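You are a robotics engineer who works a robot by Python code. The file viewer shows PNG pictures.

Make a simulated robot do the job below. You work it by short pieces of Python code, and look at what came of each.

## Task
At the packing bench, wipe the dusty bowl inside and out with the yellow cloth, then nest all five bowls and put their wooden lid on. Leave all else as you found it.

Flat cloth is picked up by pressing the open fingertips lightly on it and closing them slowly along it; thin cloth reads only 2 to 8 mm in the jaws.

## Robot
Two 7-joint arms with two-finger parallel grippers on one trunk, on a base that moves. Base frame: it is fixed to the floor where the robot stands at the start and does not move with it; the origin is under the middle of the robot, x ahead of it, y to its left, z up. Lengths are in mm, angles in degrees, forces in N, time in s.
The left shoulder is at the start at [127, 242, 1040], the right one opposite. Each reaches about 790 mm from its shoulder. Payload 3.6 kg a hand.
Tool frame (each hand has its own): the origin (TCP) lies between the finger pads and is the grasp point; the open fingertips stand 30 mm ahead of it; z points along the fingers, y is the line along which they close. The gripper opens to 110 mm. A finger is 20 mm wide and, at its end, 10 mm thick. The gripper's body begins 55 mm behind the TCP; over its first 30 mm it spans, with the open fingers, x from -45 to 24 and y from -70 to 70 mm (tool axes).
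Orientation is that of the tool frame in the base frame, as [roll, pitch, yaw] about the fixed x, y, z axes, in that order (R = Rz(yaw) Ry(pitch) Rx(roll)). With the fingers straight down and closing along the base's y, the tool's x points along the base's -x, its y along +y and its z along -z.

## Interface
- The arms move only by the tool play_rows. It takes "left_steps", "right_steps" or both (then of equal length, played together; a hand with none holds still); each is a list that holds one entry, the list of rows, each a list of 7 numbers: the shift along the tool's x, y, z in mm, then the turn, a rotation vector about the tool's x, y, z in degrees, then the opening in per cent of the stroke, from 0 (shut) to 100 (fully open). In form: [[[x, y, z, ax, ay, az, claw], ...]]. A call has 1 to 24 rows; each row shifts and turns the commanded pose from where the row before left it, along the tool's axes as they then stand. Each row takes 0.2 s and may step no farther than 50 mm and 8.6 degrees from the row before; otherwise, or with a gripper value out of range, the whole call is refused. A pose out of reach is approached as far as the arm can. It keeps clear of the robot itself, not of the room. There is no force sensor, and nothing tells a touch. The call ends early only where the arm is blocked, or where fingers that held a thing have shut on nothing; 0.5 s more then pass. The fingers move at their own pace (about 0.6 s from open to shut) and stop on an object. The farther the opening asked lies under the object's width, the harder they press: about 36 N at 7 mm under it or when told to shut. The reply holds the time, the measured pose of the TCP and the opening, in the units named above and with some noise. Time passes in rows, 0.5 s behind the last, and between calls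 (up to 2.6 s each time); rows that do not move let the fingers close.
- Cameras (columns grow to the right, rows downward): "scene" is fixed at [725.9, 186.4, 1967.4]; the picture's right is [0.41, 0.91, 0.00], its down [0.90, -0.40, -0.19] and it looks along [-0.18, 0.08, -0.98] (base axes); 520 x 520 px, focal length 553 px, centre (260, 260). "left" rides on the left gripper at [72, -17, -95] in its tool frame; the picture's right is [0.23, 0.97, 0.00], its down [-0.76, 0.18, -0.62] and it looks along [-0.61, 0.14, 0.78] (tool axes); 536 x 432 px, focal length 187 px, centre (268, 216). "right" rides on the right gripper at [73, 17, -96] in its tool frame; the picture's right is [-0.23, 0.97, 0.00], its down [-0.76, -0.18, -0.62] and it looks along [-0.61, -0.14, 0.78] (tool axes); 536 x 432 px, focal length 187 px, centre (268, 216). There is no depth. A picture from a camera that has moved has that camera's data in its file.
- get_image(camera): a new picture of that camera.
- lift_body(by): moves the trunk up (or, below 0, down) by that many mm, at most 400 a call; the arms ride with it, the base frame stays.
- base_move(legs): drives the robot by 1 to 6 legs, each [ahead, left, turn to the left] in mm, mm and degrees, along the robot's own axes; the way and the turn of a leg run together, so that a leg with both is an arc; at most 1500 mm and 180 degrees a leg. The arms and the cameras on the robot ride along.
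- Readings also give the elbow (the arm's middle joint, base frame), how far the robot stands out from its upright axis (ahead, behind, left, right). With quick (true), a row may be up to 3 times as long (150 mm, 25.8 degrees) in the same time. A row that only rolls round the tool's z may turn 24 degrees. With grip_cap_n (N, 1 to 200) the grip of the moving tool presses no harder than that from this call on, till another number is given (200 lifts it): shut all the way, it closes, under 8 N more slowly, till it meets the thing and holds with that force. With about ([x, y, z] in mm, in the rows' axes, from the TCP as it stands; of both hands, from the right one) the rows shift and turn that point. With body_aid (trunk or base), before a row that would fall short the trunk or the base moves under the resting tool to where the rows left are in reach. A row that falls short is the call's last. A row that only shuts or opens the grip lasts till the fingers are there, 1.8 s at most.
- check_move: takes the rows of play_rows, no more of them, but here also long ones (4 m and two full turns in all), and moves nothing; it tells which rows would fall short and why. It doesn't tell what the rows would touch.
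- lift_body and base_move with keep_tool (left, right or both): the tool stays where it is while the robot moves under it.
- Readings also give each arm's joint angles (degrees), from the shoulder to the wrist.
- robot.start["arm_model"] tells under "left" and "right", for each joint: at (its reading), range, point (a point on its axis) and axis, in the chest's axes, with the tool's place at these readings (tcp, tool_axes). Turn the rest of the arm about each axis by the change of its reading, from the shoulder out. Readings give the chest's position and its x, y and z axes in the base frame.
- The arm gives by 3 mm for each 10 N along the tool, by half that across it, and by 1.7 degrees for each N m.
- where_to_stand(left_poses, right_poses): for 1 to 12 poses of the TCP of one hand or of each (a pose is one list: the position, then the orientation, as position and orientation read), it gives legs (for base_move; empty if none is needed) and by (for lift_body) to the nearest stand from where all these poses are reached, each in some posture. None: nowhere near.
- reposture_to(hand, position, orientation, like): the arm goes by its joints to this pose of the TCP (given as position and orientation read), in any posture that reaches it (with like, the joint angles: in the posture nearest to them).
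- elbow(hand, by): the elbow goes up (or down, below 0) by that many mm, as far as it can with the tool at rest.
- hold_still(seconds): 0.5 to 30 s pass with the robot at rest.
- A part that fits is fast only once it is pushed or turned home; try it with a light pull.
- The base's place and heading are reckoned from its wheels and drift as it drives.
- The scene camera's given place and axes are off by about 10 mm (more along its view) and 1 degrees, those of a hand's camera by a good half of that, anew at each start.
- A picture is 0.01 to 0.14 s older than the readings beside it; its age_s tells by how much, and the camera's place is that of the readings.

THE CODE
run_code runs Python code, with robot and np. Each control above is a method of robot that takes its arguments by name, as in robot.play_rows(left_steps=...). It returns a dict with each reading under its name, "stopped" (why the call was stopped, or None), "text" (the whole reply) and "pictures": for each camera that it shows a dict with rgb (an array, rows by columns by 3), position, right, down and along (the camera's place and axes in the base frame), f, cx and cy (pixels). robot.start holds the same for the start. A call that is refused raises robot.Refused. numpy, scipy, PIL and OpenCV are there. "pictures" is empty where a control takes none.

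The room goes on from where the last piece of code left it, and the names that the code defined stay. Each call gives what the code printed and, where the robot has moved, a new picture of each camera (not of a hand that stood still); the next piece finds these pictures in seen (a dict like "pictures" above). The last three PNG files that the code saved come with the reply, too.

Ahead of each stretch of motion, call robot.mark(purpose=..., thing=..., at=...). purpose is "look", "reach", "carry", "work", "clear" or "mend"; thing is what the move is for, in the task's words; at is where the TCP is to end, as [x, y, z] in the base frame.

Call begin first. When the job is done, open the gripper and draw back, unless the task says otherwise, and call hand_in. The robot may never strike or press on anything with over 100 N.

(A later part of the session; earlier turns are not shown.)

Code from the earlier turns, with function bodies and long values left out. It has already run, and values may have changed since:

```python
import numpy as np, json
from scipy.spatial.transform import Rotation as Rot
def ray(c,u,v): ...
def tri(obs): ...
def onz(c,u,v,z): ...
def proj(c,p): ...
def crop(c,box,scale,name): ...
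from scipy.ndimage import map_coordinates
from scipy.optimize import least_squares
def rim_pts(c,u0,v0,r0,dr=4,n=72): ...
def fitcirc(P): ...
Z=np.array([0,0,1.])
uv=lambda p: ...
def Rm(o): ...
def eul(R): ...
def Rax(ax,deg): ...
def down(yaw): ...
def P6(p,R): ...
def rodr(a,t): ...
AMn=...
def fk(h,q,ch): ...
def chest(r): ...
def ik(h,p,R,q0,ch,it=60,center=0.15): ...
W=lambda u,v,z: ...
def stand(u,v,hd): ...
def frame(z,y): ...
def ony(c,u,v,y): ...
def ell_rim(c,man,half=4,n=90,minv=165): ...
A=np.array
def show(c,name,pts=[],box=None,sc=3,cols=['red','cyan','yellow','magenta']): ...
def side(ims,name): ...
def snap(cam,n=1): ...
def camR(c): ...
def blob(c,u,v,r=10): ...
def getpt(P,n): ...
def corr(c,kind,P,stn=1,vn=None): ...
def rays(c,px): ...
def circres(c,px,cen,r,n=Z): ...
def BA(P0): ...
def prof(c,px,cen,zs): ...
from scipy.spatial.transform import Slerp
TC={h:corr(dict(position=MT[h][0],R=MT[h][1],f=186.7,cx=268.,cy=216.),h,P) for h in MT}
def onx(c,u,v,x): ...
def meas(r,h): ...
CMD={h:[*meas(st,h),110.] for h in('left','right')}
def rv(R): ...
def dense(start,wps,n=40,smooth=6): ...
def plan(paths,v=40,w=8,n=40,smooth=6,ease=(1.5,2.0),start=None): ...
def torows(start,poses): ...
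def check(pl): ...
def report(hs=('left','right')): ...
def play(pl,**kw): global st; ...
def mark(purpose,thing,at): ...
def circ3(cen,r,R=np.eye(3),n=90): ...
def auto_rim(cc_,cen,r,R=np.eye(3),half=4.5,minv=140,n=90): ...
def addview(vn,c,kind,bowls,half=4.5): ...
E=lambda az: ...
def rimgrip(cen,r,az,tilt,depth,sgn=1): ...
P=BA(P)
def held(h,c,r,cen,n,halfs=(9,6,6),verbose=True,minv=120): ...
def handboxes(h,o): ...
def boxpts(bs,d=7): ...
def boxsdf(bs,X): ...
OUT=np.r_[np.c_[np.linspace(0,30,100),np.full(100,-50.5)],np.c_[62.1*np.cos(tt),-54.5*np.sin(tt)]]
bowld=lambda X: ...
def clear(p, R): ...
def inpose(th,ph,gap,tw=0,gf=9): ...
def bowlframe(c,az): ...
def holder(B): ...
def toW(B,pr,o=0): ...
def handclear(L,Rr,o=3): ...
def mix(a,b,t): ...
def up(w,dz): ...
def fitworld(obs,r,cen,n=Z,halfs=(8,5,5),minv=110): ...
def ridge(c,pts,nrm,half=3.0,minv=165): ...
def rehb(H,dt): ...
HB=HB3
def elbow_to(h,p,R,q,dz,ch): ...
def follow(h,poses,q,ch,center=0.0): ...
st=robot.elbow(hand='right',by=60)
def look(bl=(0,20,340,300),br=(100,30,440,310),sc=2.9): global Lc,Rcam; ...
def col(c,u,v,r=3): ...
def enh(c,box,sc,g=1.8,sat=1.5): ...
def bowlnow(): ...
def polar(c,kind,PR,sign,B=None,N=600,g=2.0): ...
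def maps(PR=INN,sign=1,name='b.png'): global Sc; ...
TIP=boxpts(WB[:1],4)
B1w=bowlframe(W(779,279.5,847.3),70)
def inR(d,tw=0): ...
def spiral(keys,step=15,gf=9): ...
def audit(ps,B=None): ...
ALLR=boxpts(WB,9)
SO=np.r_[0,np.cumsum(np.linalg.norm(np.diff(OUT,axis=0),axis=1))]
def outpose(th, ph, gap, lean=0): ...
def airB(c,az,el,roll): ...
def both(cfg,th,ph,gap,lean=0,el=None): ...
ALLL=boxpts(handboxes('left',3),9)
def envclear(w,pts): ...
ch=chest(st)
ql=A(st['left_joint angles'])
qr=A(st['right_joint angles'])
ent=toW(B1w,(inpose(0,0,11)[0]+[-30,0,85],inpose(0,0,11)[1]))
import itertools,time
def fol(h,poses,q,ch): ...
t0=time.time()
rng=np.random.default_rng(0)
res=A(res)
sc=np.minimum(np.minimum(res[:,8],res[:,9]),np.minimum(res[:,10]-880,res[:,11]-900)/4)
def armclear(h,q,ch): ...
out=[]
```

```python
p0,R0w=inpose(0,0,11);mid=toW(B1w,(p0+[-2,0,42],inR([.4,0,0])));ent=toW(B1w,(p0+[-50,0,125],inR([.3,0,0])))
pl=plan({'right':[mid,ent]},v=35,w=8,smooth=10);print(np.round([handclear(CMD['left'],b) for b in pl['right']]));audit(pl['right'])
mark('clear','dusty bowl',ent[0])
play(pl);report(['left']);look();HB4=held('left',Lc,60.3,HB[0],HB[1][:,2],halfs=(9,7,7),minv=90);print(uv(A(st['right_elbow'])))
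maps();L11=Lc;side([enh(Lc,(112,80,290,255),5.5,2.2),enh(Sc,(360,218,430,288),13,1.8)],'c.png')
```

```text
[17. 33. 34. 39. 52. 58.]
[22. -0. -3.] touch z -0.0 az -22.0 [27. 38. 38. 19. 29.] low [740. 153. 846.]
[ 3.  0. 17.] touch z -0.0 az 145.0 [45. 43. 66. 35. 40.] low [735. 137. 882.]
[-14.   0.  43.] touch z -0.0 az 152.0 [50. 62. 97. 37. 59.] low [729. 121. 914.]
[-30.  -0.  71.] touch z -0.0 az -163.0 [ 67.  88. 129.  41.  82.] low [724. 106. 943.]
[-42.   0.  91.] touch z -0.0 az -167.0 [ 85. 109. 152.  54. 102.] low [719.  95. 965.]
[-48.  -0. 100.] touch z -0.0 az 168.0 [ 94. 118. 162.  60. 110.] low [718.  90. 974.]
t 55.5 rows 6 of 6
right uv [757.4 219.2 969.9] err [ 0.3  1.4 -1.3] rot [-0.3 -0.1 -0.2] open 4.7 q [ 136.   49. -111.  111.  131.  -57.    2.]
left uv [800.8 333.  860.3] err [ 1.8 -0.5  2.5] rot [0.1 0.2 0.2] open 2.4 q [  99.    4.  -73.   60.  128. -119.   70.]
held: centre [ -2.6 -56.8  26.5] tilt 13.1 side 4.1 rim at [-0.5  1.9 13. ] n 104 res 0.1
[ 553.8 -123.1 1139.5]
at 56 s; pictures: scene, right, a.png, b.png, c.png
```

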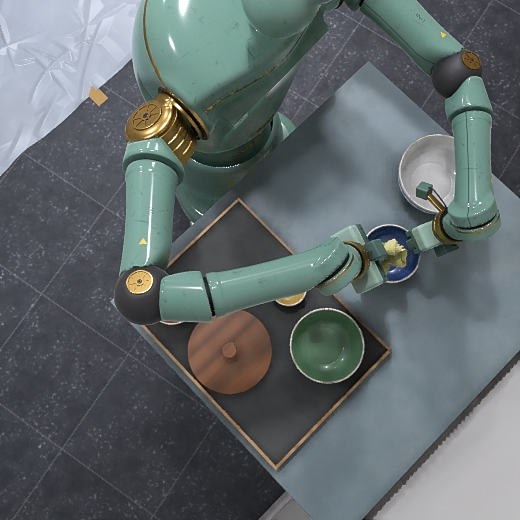

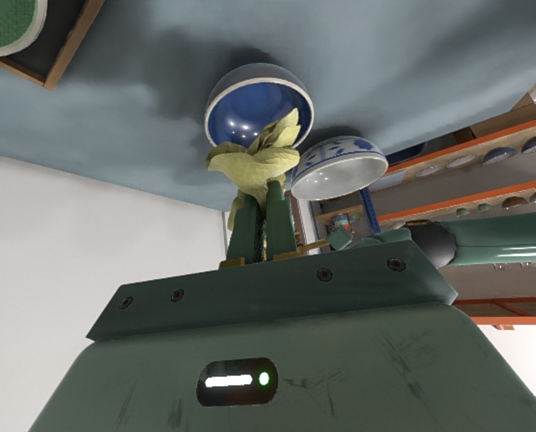

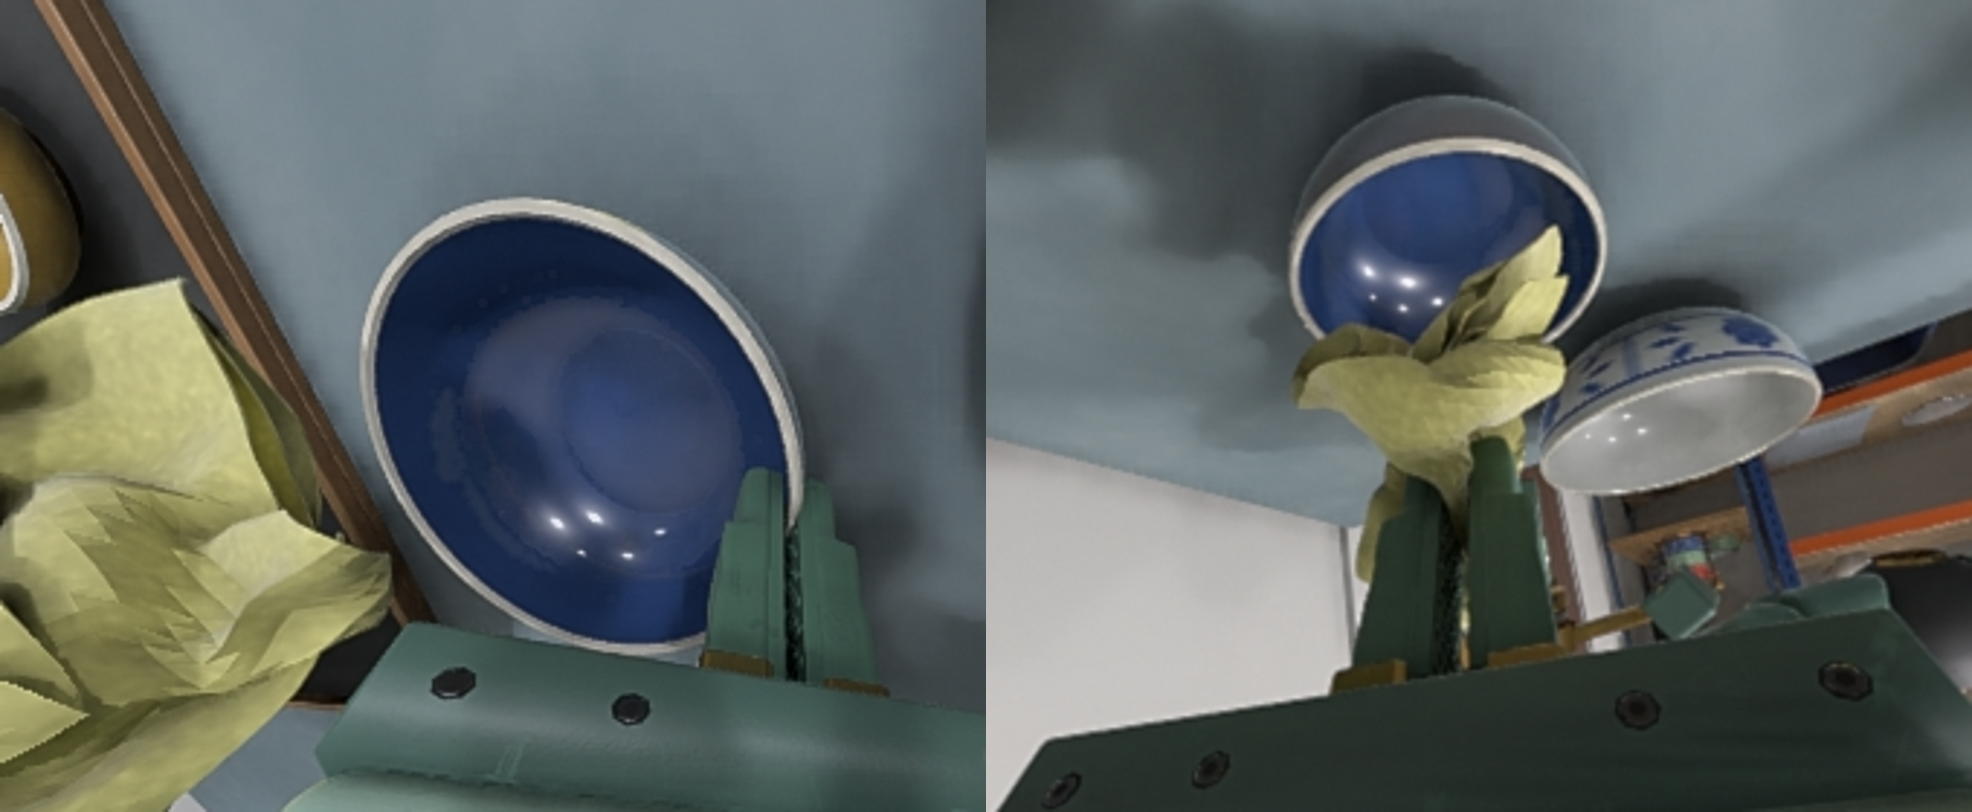

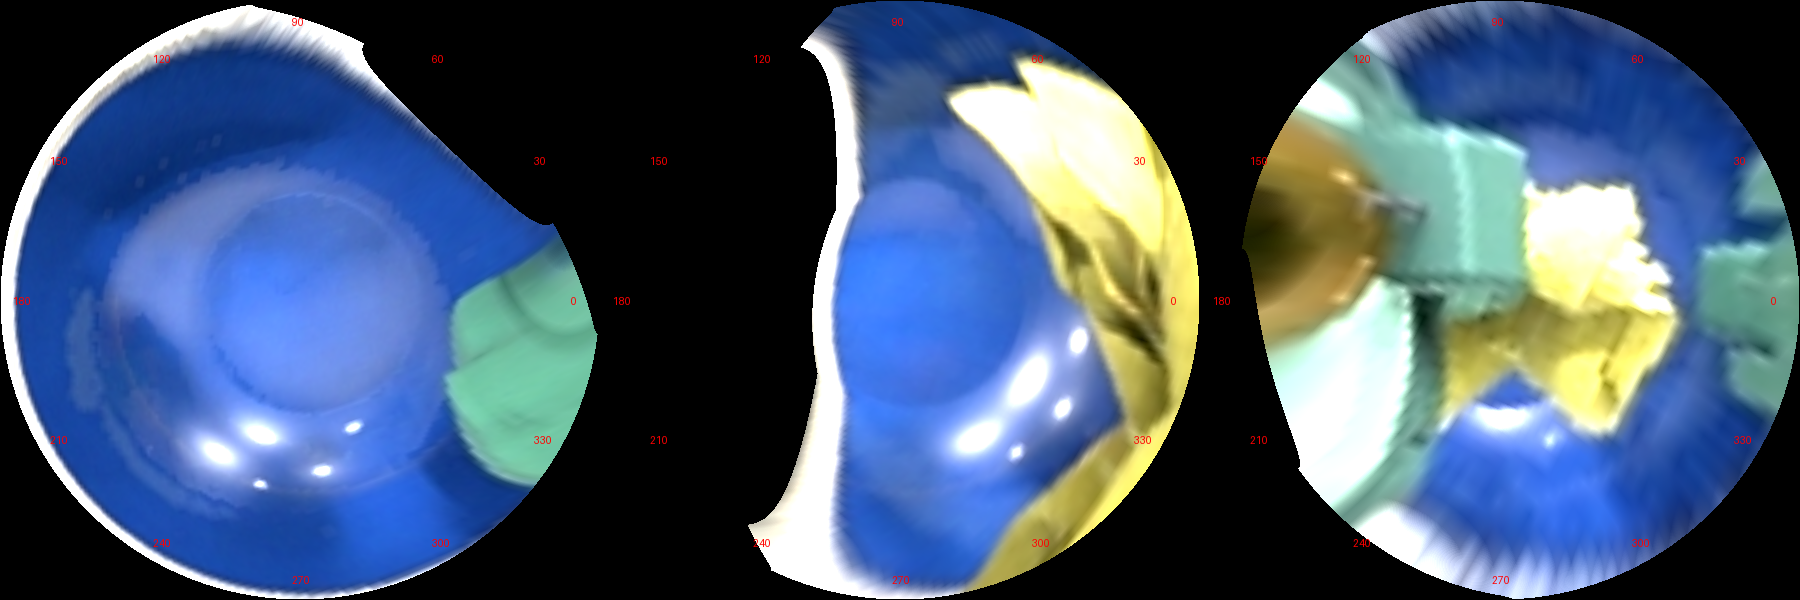

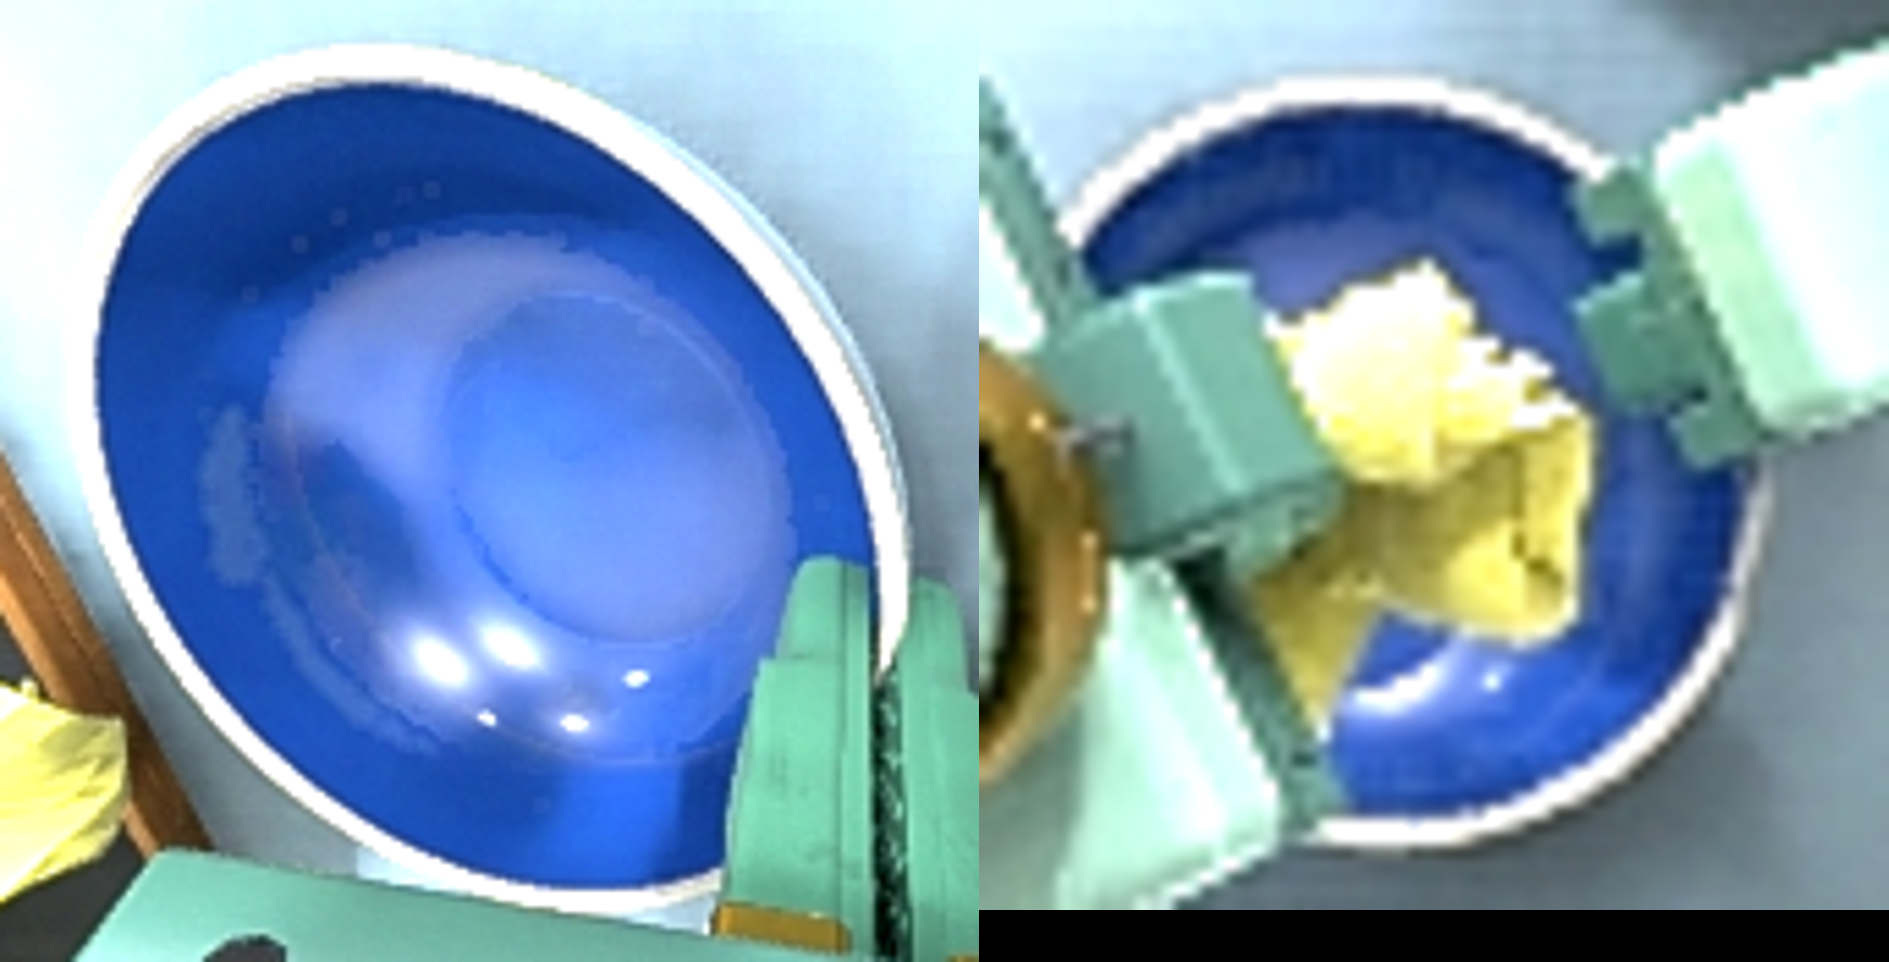

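```python
HB=HB4;cfg=(W(765,330,1020),-90,18,.06,-33)
La,Ra=both(cfg,72,315,45,-8);ch=chest(st)
Bn=(CMD['left'][0]+CMD['left'][1]@HB[0],CMD['left'][1]@HB[1]);Be=(La[0]+La[1]@HB[0],La[1]@HB[1])
def bm(a,b,tp,tr,tz=None):
    p=a[0]*(1-tp)+b[0]*tp
    if tz is not None:p[2]=a[0][2]*(1-tz)+b[0][2]*tz
    return p,Slerp([0,1],Rot.from_matrix([a[1],b[1]]))(tr).as_matrix()
wl=[(*holder(bm(Bn,Be,tp,tr,tz)),0) for tp,tr,tz in[(.05,.03,.2),(.3,.25,.55),(.65,.6,.88),(1,1,1)]]
wr=[(*bm(CMD['right'],Ra,tp,tr,tz),0) for tp,tr,tz in[(-.05,.1,.2),(0,.35,.55),(.4,.7,.92),(1,1,1)]]
pl=plan({'left':wl,'right':wr},v=22,w=8.3,smooth=10)
def audit2(pl,step=1):
    ch=chest(st);Ql,El,_=follow('left',pl['left'],st['left_joint angles'],ch);Qr,Er,_=follow('right',pl['right'],st['right_joint angles'],ch)
    for i in range(0,len(Ql),step):
        a,b=pl['left'][i],pl['right'][i];B=(a[0]+a[1]@HB[0],a[1]@HB[1]);p=B[1].T@(b[0]-B[0]);R=B[1].T@b[1]
        print(i,uv(B[0]).round(),np.round(clear(p,R)),'env',round(envclear(a,ALLL)),round(envclear(b,ALLR)),'arm',round(armclear('left',Ql[i],ch)),round(armclear('right',Qr[i],ch)),Ql[i].round())
audit2(pl);check(pl)
```

```text
left qmin [  89.    4.  -73.   60.  112. -120.  -62.] qmax [ 103.    9.  -24.   83.  129. -113.   71.] elbow [616. 574. 966.] [ 625.  606. 1025.] err 0.0
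right qmin [ 137.   49. -111.  109.  129.  -63.   -4.] qmax [149.  50. -99. 117. 136. -57.   2.] elbow [ 519. -131. 1142.] [ 550. -126. 1183.] err 0.0
0 [778. 277. 853.] [ 95. 119. 162.  58. 110.] env 23 120 arm 97 179 [ 100.    4.  -73.   60.  128. -119.   71.]
1 [777. 279. 872.] [ 91. 115. 159.  58. 109.] env 43 134 arm 108 179 [ 102.    5.  -72.   61.  129. -120.   69.]
2 [776. 281. 892.] [ 86. 110. 155.  56. 106.] env 58 148 arm 117 179 [ 102.    5.  -70.   64.  128. -120.   65.]
3 [775. 284. 908.] [ 80. 105. 151.  54. 104.] env 65 159 arm 121 179 [ 103.    6.  -67.   66.  126. -120.   59.]
4 [774. 288. 923.] [ 74. 100. 147.  56. 104.] env 75 170 arm 124 179 [ 103.    7.  -65.   69.  123. -120.   52.]
5 [773. 291. 936.] [ 68.  95. 143.  58. 105.] env 88 180 arm 125 179 [ 102.    8.  -62.   71.  121. -119.   46.]
6 [771. 294. 947.] [ 63.  90. 139.  60. 108.] env 100 189 arm 125 179 [ 101.    8.  -59.   73.  119. -118.   39.]
7 [770. 297. 957.] [ 59.  86. 136.  63. 112.] env 111 197 arm 123 179 [ 101.    9.  -56.   75.  117. -118.   32.]
8 [768. 300. 967.] [ 55.  82. 133.  66. 117.] env 121 205 arm 121 179 [ 100.    9.  -53.   77.  115. -117.   25.]
9 [767. 303. 975.] [ 51.  79. 130.  68. 124.] env 132 212 arm 118 179 [  99.    9.  -50.   78.  114. -116.   17.]
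10 [767. 306. 983.] [ 49.  77. 129.  68. 129.] env 142 219 arm 114 179 [  97.    9.  -47.   79.  113. -115.    9.]
11 [767. 310. 990.] [ 47.  76. 128.  68. 131.] env 152 225 arm 110 179 [  96.    9.  -44.   80.  112. -114.    1.]
12 [766. 313. 996.] [ 46.  75. 128.  70. 133.] env 156 229 arm 105 179 [  95.    8.  -41.   81.  112. -113.   -7.]
13 [ 765.  316. 1000.] [ 45.  75. 129.  73. 134.] env 159 233 arm 100 179 [  94.    8.  -38.   82.  112. -113.  -15.]
14 [ 764.  320. 1004.] [ 45.  75. 129.  75. 133.] env 161 235 arm 95 179 [  92.    8.  -36.   82.  113. -113.  -23.]
15 [ 764.  323. 1006.] [ 46.  76. 130.  77. 131.] env 165 237 arm 90 179 [  91.    7.  -33.   83.  114. -113.  -31.]
16 [ 763.  325. 1009.] [ 46.  76. 130.  79. 130.] env 170 238 arm 85 179 [  90.    6.  -31.   83.  116. -113.  -38.]
17 [ 764.  328. 1012.] [ 46.  76. 130.  73. 130.] env 178 240 arm 81 179 [  89.    6.  -28.   82.  118. -114.  -46.]
18 [ 764.  329. 1016.] [ 46.  76. 130.  66. 129.] env 184 242 arm 78 179 [  89.    5.  -26.   81.  121. -116.  -53.]
19 [ 765.  330. 1018.] [ 45.  75. 129.  61. 126.] env 187 243 arm 77 179 [  89.    4.  -25.   80.  124. -117.  -59.]
20 [ 765.  330. 1020.] [ 45.  75. 129.  58. 125.] env 189 243 arm 76 179 [  89.    4.  -24.   79.  125. -118.  -62.]
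21 rows; every row is in reach
at 56 s; pictures: scene
```

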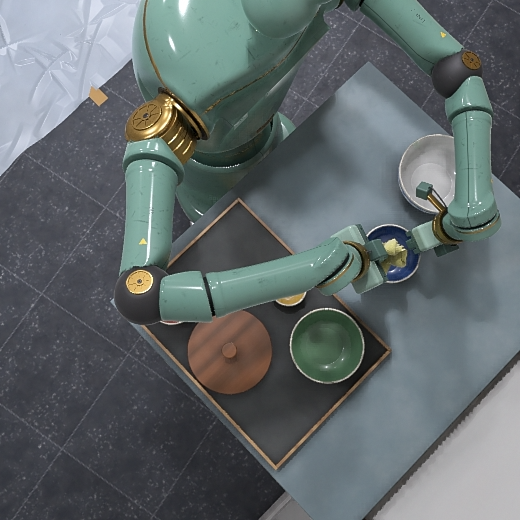

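```python
mark('carry','dusty bowl',La[0])
play({h:ps[:2] for h,ps in pl.items()});look();HB4=held('left',Lc,60.3,HB[0],HB[1][:,2],halfs=(9,7,7),minv=90)
```

```text
t 57.2 rows 2 of 2
left uv [801.4 335.8 883.9] err [-0.1  0.6 -1.6] rot [ 0.  0. -0.] open 2.4 q [ 101.    5.  -72.   62.  129. -120.   70.]
right uv [754.8 216.9 993.1] err [-3.3 -1.1 -1.3] rot [-0.1  0.3 -0. ] open 4.7 q [ 138.   49. -109.  110.  132.  -59.    2.]
held: centre [ -2.6 -56.8  26.6] tilt 13.2 side 4.0 rim at [-0.5  1.9 13. ] n 105 res 0.14
at 57 s; pictures: scene, right, left, a.png
```

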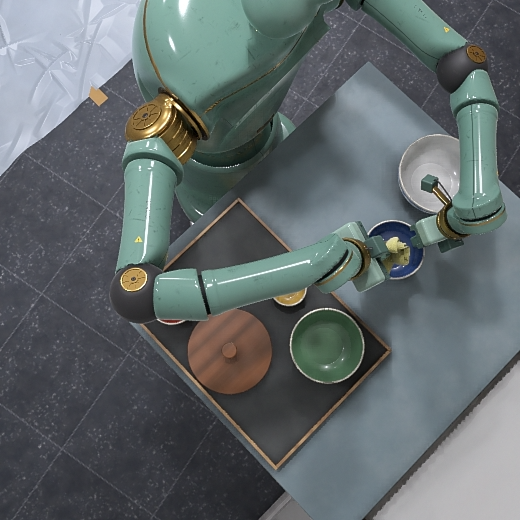

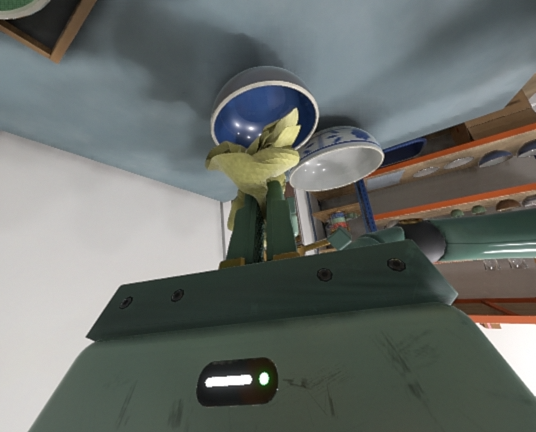

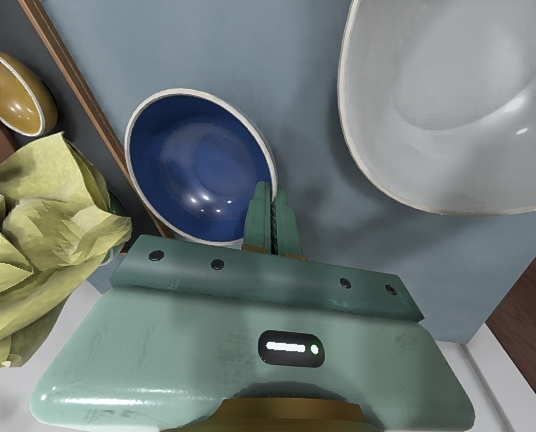

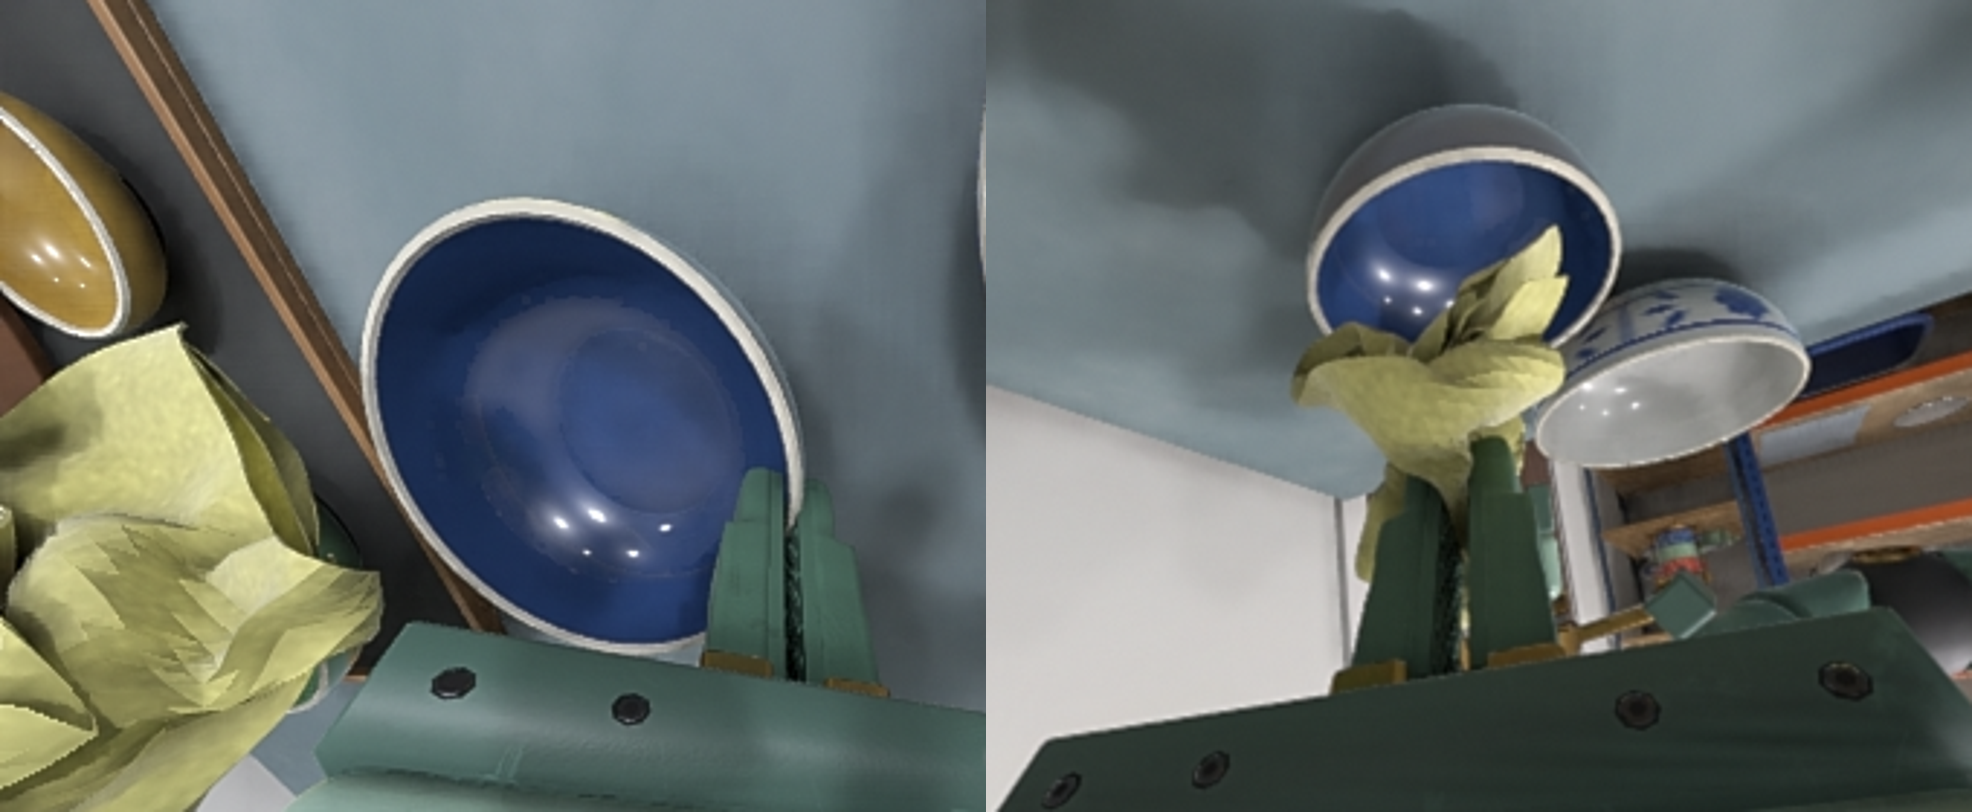

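```python
play({h:ps[2:] for h,ps in pl.items()});look(bl=(0,0,340,280));HB4=held('left',Lc,60.3,HB[0],HB[1][:,2],halfs=(9,7,7),minv=90);print(uv(A(st['left_elbow'])),uv(A(st['right_elbow'])))
```

```text
t 61.6 rows 19 of 19
left uv [ 786.2  324.7 1078.6] err [ 0.5  0.3 -0.4] rot [ 0.1 -0.2 -0.2] open 2.4 q [  90.    4.  -25.   79.  125. -117.  -62.]
right uv [ 710.3  250.2 1118.7] err [ 1.3 -2.8 -0.7] rot [-0.   0.1  0.3] open 4.7 q [149.  50. -99. 117. 130. -58.  -3.]
held: centre [ -2.7 -55.6  25.9] tilt 12.4 side 4.2 rim at [-0.5  3.2 13. ] n 93 res 0.2
[615.7 585.6 966.5] [ 516.9 -133.  1185.9]
at 62 s; pictures: scene, right, left, a.png
```

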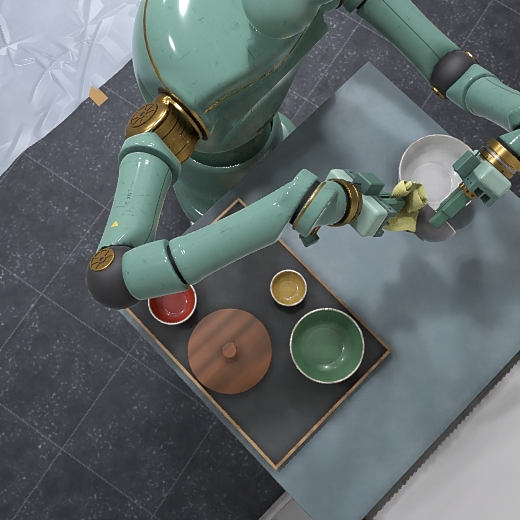

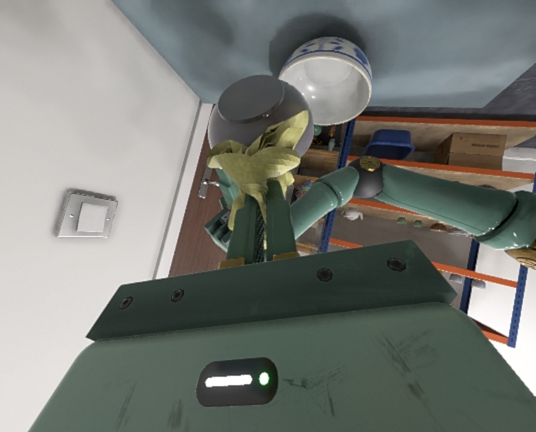

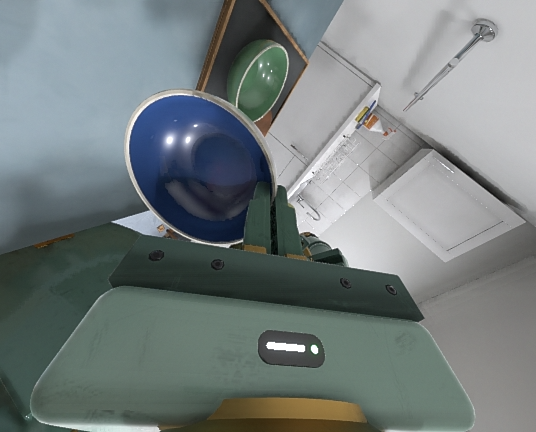

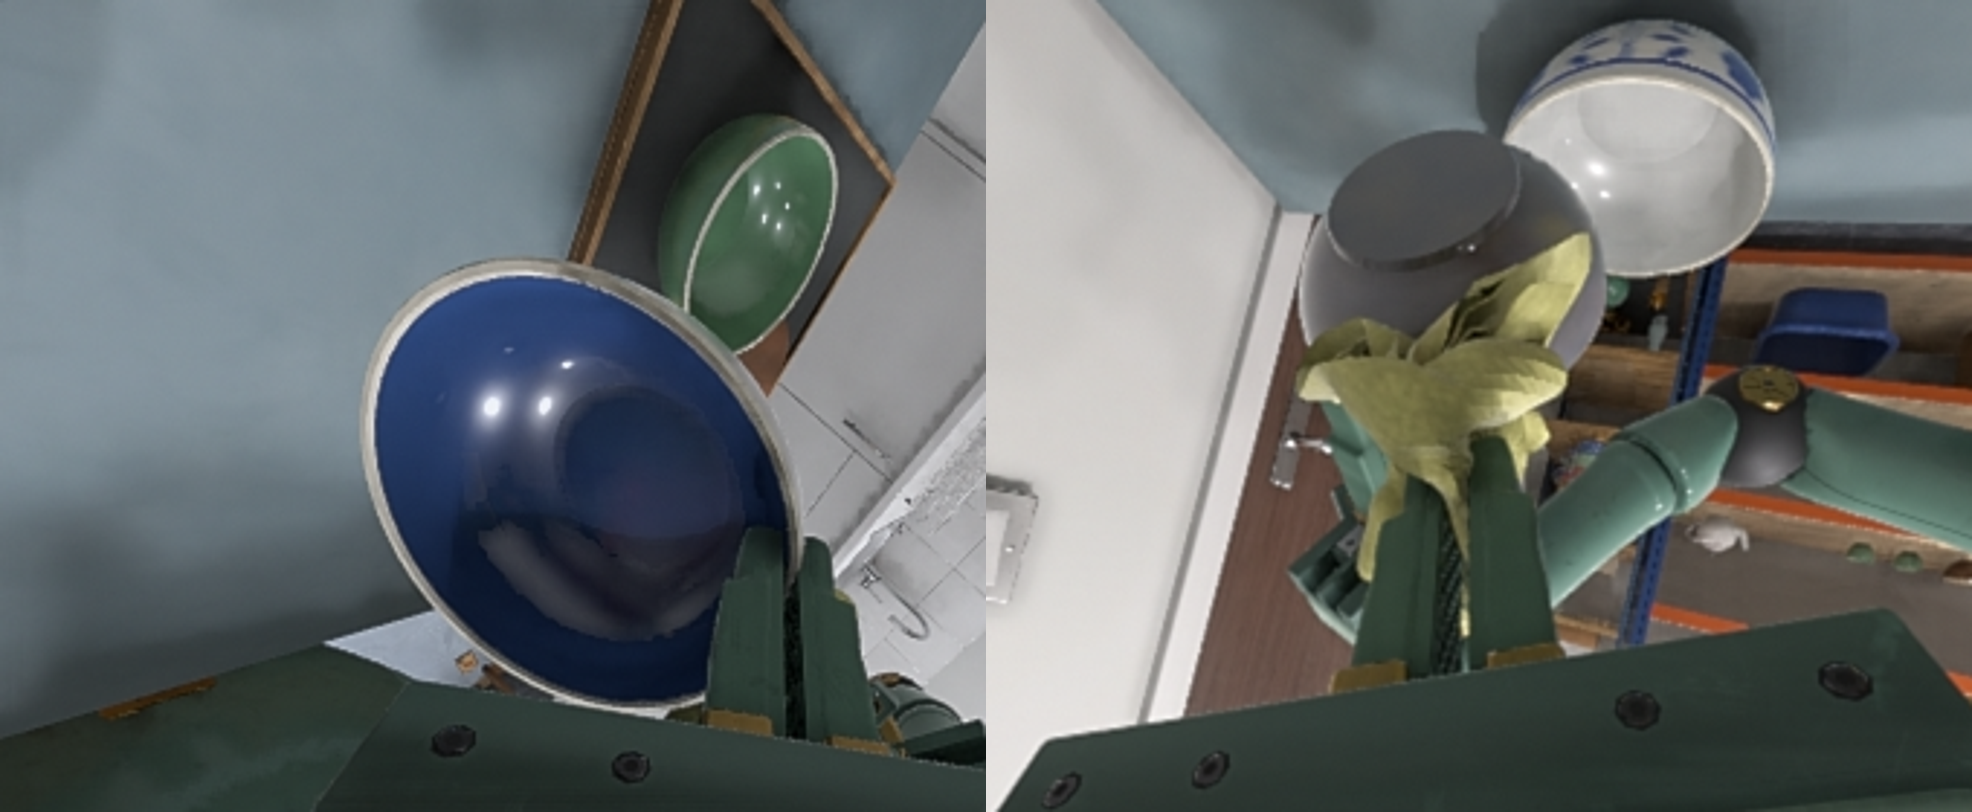

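```python
def heldblue(c,H=None,verbose=True):
    H=H or HB;k=TC['left'];cen=H[0]-H[1][:,2]*1.2;n=H[1][:,2];r=58.4;g=c['f32'][...,0]
    p=proj(k,circ3(cen,r,H[1],120));t=np.roll(p,-1,0)-np.roll(p,1,0);N=np.c_[t[:,1],-t[:,0]];N/=np.linalg.norm(N,axis=1)[:,None];N*=np.sign(((p-p.mean(0))*N).sum(1))[:,None];px=[]
    ts=np.arange(-9,7,.1)
    for q,m in zip(p,N):
        X=q+ts[:,None]*m;f=[map_coordinates(c['f32'][...,i],[X[:,1]-.5,X[:,0]-.5],order=1) for i in(0,1,2)];b=(f[2]-f[0])/(f[2]+f[0]+1)
        if b[:15].min()<.2 or f[2][0]<f[1][0]:continue
        j=np.argmax(b<.12)
        if j>0 and f[0][j:j+20].max()>80:px.append(X[j])
    px=A(px);nn=lambda x:(n+H[1][:,0]*x[3]/100+H[1][:,1]*x[4]/100)/np.linalg.norm(n+H[1][:,0]*x[3]/100+H[1][:,1]*x[4]/100)
    o=least_squares(lambda x:circres(k,px,x[:3],r,nn(x)),np.r_[cen,0,0],loss='cauchy',f_scale=.5);n2=nn(o.x);cen=o.x[:3]+1.2*n2
    print('seat',cen.round(1),'tilt',np.degrees(np.arctan2(-n2[1],-n2[2])).round(1),'side',np.degrees(np.arcsin(n2[0])).round(1),len(px),np.median(np.abs(o.fun)).round(2));return cen,n2
heldblue(L11);heldblue(Lc);L12=Lc
def outpath(keys,step=8):
    K=A(keys,float);wl=[];wr=[]
    for a,b in zip(K[:-1],K[1:]):
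        n=max(1,int(np.ceil(max(abs(b[0]-a[0]),abs(b[1]-a[1]),abs(b[2]-a[2]))/step)))
        for t in np.arange(1,n+1)/n:
            ph,th,gap,lean=a+(b-a)*t;l,r=both(cfg,th,ph,gap,lean);wl.append(l);wr.append(r)
    return plan({'left':wl,'right':wr},v=12,w=8.4,n=6,smooth=2,ease=(1,1))
def truegap():
    B=bowlnow();p,R=meas(st,'right');print('gap by readings',np.round(clear(B[1].T@(p-B[0]),B[1].T@R),1))
pl=outpath([(315,72,45,-8),(315,72,16,-8),(305,72,10,-8),(265,72,10,-8)]);audit2(pl);check(pl)
mark('work','dusty bowl',pl['right'][-1][0])
play(pl);look(bl=(0,0,340,280));heldblue(Lc);truegap()
```

```text
seat [ -2.6 -57.   25.8] tilt 13.2 side 3.7 99 0.07
seat [ -2.6 -56.8  25.6] tilt 13.2 side 3.6 96 0.07
left qmin [  89.    4.  -32.   58.  125. -117.  -62.] qmax [  94.    5.  -25.   79.  139. -115.  -35.] elbow [617. 589. 968.] [621. 593. 989.] err 0.0
right qmin [ 146.   47. -102.  117.  117.  -56.   -3.] qmax [ 148.   49. -100.  120.  128.  -50.    2.] elbow [ 523. -129. 1181.] [ 536. -118. 1183.] err 0.0
0 [ 765.  330. 1020.] [ 38.  68. 122.  52. 119.] env 189 239 arm 78 179 [  89.    4.  -25.   79.  125. -117.  -62.]
1 [ 765.  330. 1020.] [ 27.  57. 111.  43. 110.] env 189 231 arm 78 179 [  89.    4.  -25.   79.  125. -117.  -62.]
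2 [ 765.  330. 1020.] [ 15.  45.  99.  37. 103.] env 188 223 arm 79 179 [  90.    4.  -25.   79.  125. -117.  -61.]
3 [ 765.  330. 1020.] [ 10.  40.  94.  41. 108.] env 184 218 arm 84 179 [  91.    4.  -26.   74.  128. -117.  -57.]
4 [ 765.  330. 1020.] [ 10.  40.  94.  48. 114.] env 169 218 arm 88 179 [  92.    5.  -28.   70.  130. -117.  -52.]
5 [ 765.  330. 1020.] [ 10.  40.  94.  54. 122.] env 155 217 arm 91 179 [  93.    5.  -29.   66.  132. -116.  -48.]
6 [ 765.  330. 1020.] [ 10.  40.  94.  61. 130.] env 140 217 arm 94 179 [  93.    5.  -30.   63.  135. -116.  -43.]
7 [ 765.  330. 1020.] [ 10.  40.  94.  67. 139.] env 126 217 arm 95 179 [  94.    5.  -31.   60.  137. -116.  -38.]
8 [ 765.  330. 1020.] [ 10.  40.  94.  71. 144.] env 118 216 arm 95 179 [  94.    5.  -32.   58.  139. -115.  -35.]
9 rows; every row is in reach
t 64.1 rows 9 of 9
left uv [ 820.9  335.5 1047. ] err [-0.6  0.3 -0.2] rot [-0.2 -0.2 -0.1] open 2.4 q [  93.    5.  -31.   58.  138. -116.  -35.]
right uv [ 718.2  272.7 1090.8] err [-1.1 -1.6 -0.8] rot [-0.1 -0.3 -0.1] open 4.7 q [ 147.   48. -102.  120.  117.  -51.    2.]
seat [ -2.6 -56.9  25.8] tilt 13.1 side 3.7 92 0.07
gap by readings [ 10.9  40.9  94.9  72.1 145.2]
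at 64 s; pictures: scene, right, left, a.png
```

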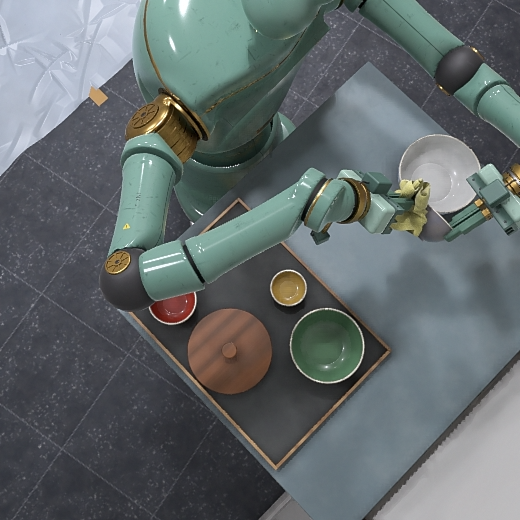

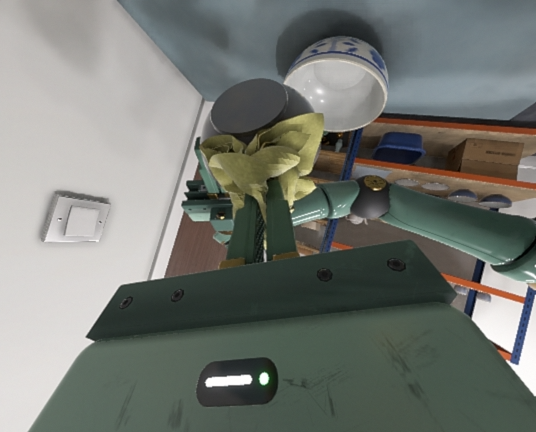

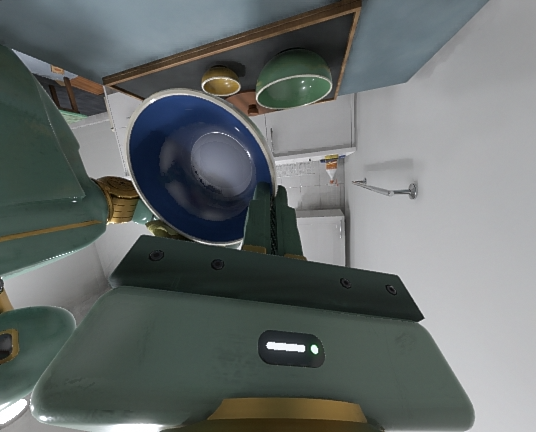

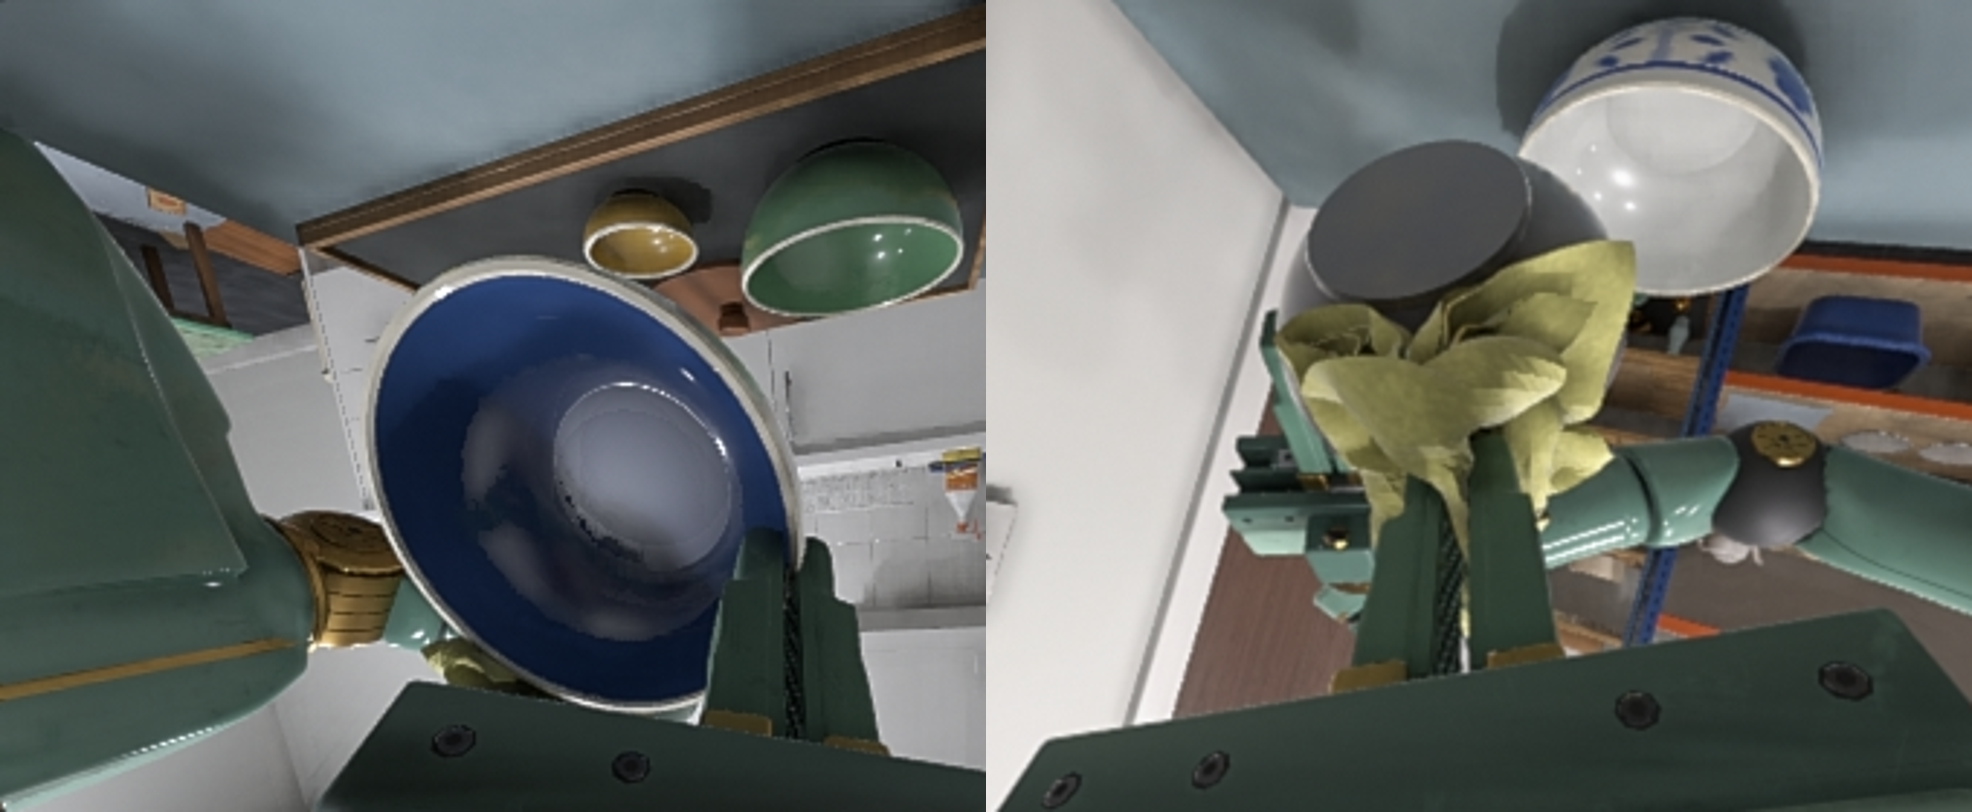

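```python
def overlay(name='b.png',box=(170,50,350,230),sc=7):
    B=bowlnow();k=corr(Rcam,'right',P)
    show(dict(rgb=np.clip(Rcam['f32']*1.5,0,255).astype(np.uint8)),name,[proj(k,circ3(B[0]-B[1][:,2]*50.5,32,B[1],36)),proj(k,circ3(B[0],62,B[1],48)),proj(k,circ3(B[0]-B[1][:,2]*30,52,B[1],48)),proj(k,circ3(B[0]-B[1][:,2]*15,59.7,B[1],48))],box,sc)
overlay()
```

```text
at 64 s; pictures: b.png
```

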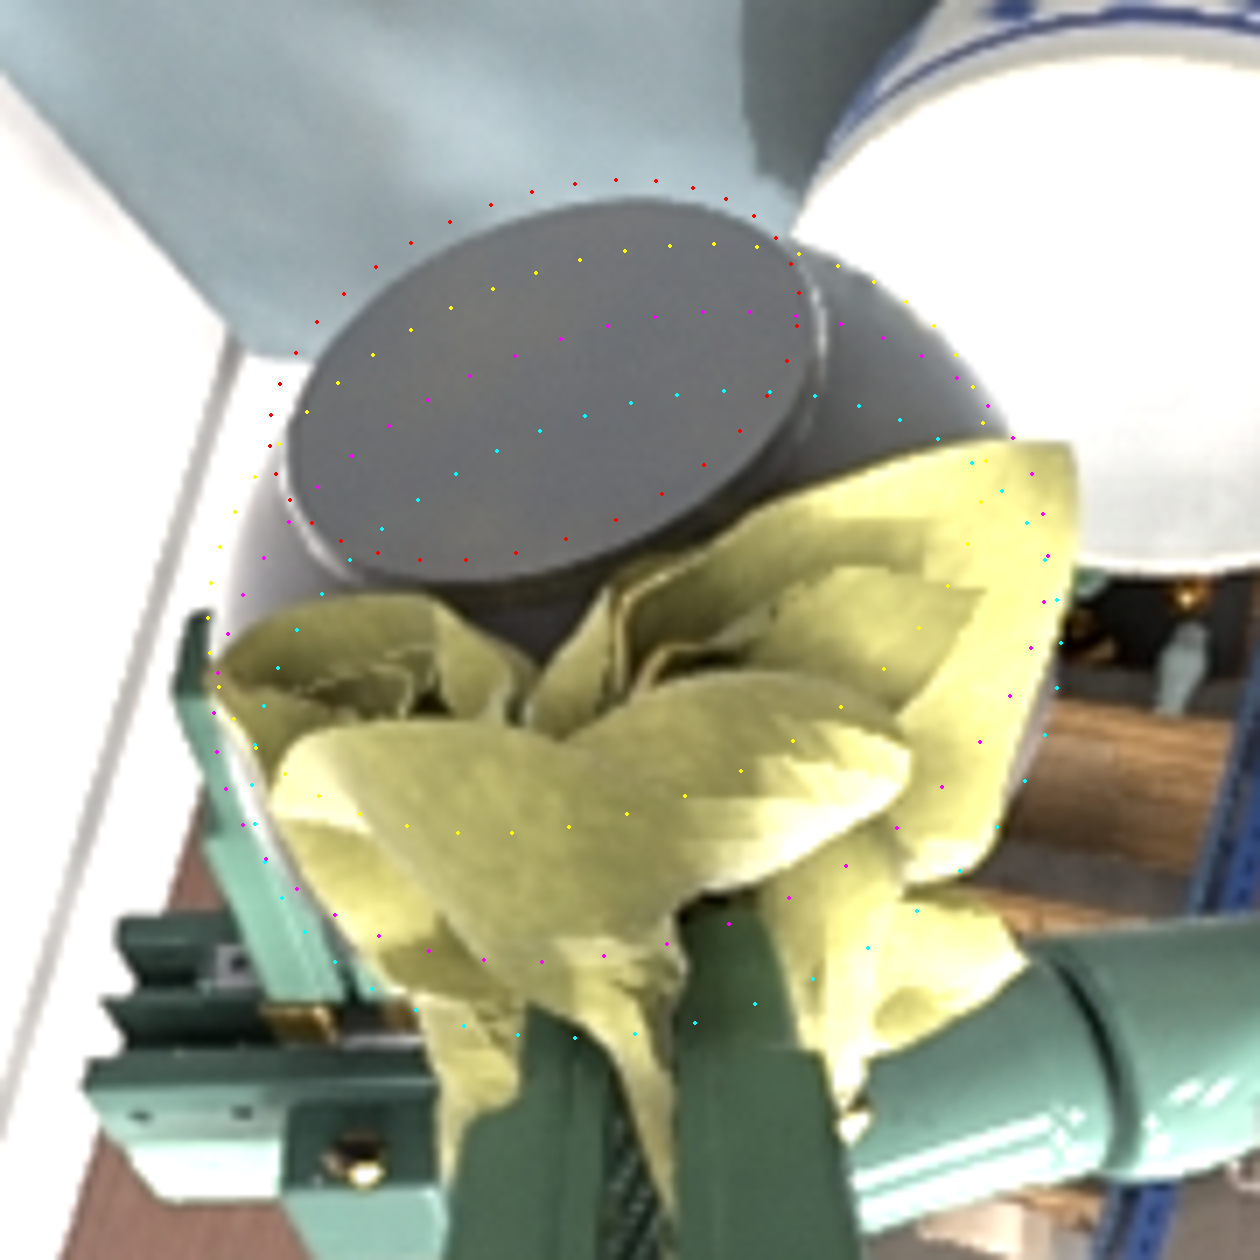

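```python
pl=outpath([(265,72,10,-8),(250,72,6.5,-8),(170,72,6.5,-8)]);audit2(pl,3);check(pl)
mark('work','dusty bowl',pl['right'][-1][0])
play(pl);look(bl=(0,0,340,280));heldblue(Lc);truegap();print(uv(A(st['left_elbow'])))
def outlook():
    global Sc
    Sc=snap('scene',2);q=proj(corr(Sc,'scene',P),bowlnow()[0]).astype(int)
    side([enh(Rcam,(170,50,350,230),5,1.6),enh(Sc,(q[0]-65,q[1]-50,q[0]+35,q[1]+50),9,1.4)],'b.png')
outlook()
```

```text
left qmin [  76.    5.  -41.   54.  140. -116.  -31.] qmax [ 93.  20. -32.  76. 149. -88.  30.] elbow [574. 592. 901.] [620. 665. 987.] err 0.0
right qmin [ 147.   47. -104.  120.  103.  -50.    3.] qmax [ 148.   47. -102.  125.  115.  -48.   12.] elbow [ 530. -121. 1182.] [ 534. -119. 1185.] err 0.0
0 [ 765.  330. 1020.] [  9.  39.  93.  73. 147.] env 111 215 arm 93 179 [  93.    5.  -32.   57.  140. -116.  -31.]
3 [ 765.  330. 1020.] [  6.  36.  90.  87. 162.] env 84 212 arm 84 179 [  91.    7.  -34.   54.  145. -113.  -16.]
6 [ 765.  330. 1020.] [  6.  36.  90.  99. 177.] env 59 211 arm 67 179 [  86.   11.  -37.   59.  149. -106.    2.]
9 [ 765.  330. 1020.] [  6.  36.  90. 106. 185.] env 58 210 arm 52 179 [ 79.  17. -39.  69. 149. -95.  20.]
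12 rows; every row is in reach
t 67.2 rows 12 of 12
left uv [790.8 357.9 970.7] err [ 1.4 -1.6 -0.1] rot [ 0.3 -0.2 -0.3] open 2.4 q [ 76.  20. -40.  76. 148. -88.  30.]
right uv [ 711.3  275.1 1085.2] err [-1.2 -2.6  0.6] rot [-0.5 -0.2 -0. ] open 4.7 q [ 149.   48. -105.  126.  104.  -47.   11.]
seat [ -2.6 -57.   26. ] tilt 13.0 side 3.7 101 0.08
gap by readings [  8.4  38.5  92.5 107.  186.2]
[572.7 663.3 900.8]
at 67 s; pictures: scene, right, left, a.png, b.png
```

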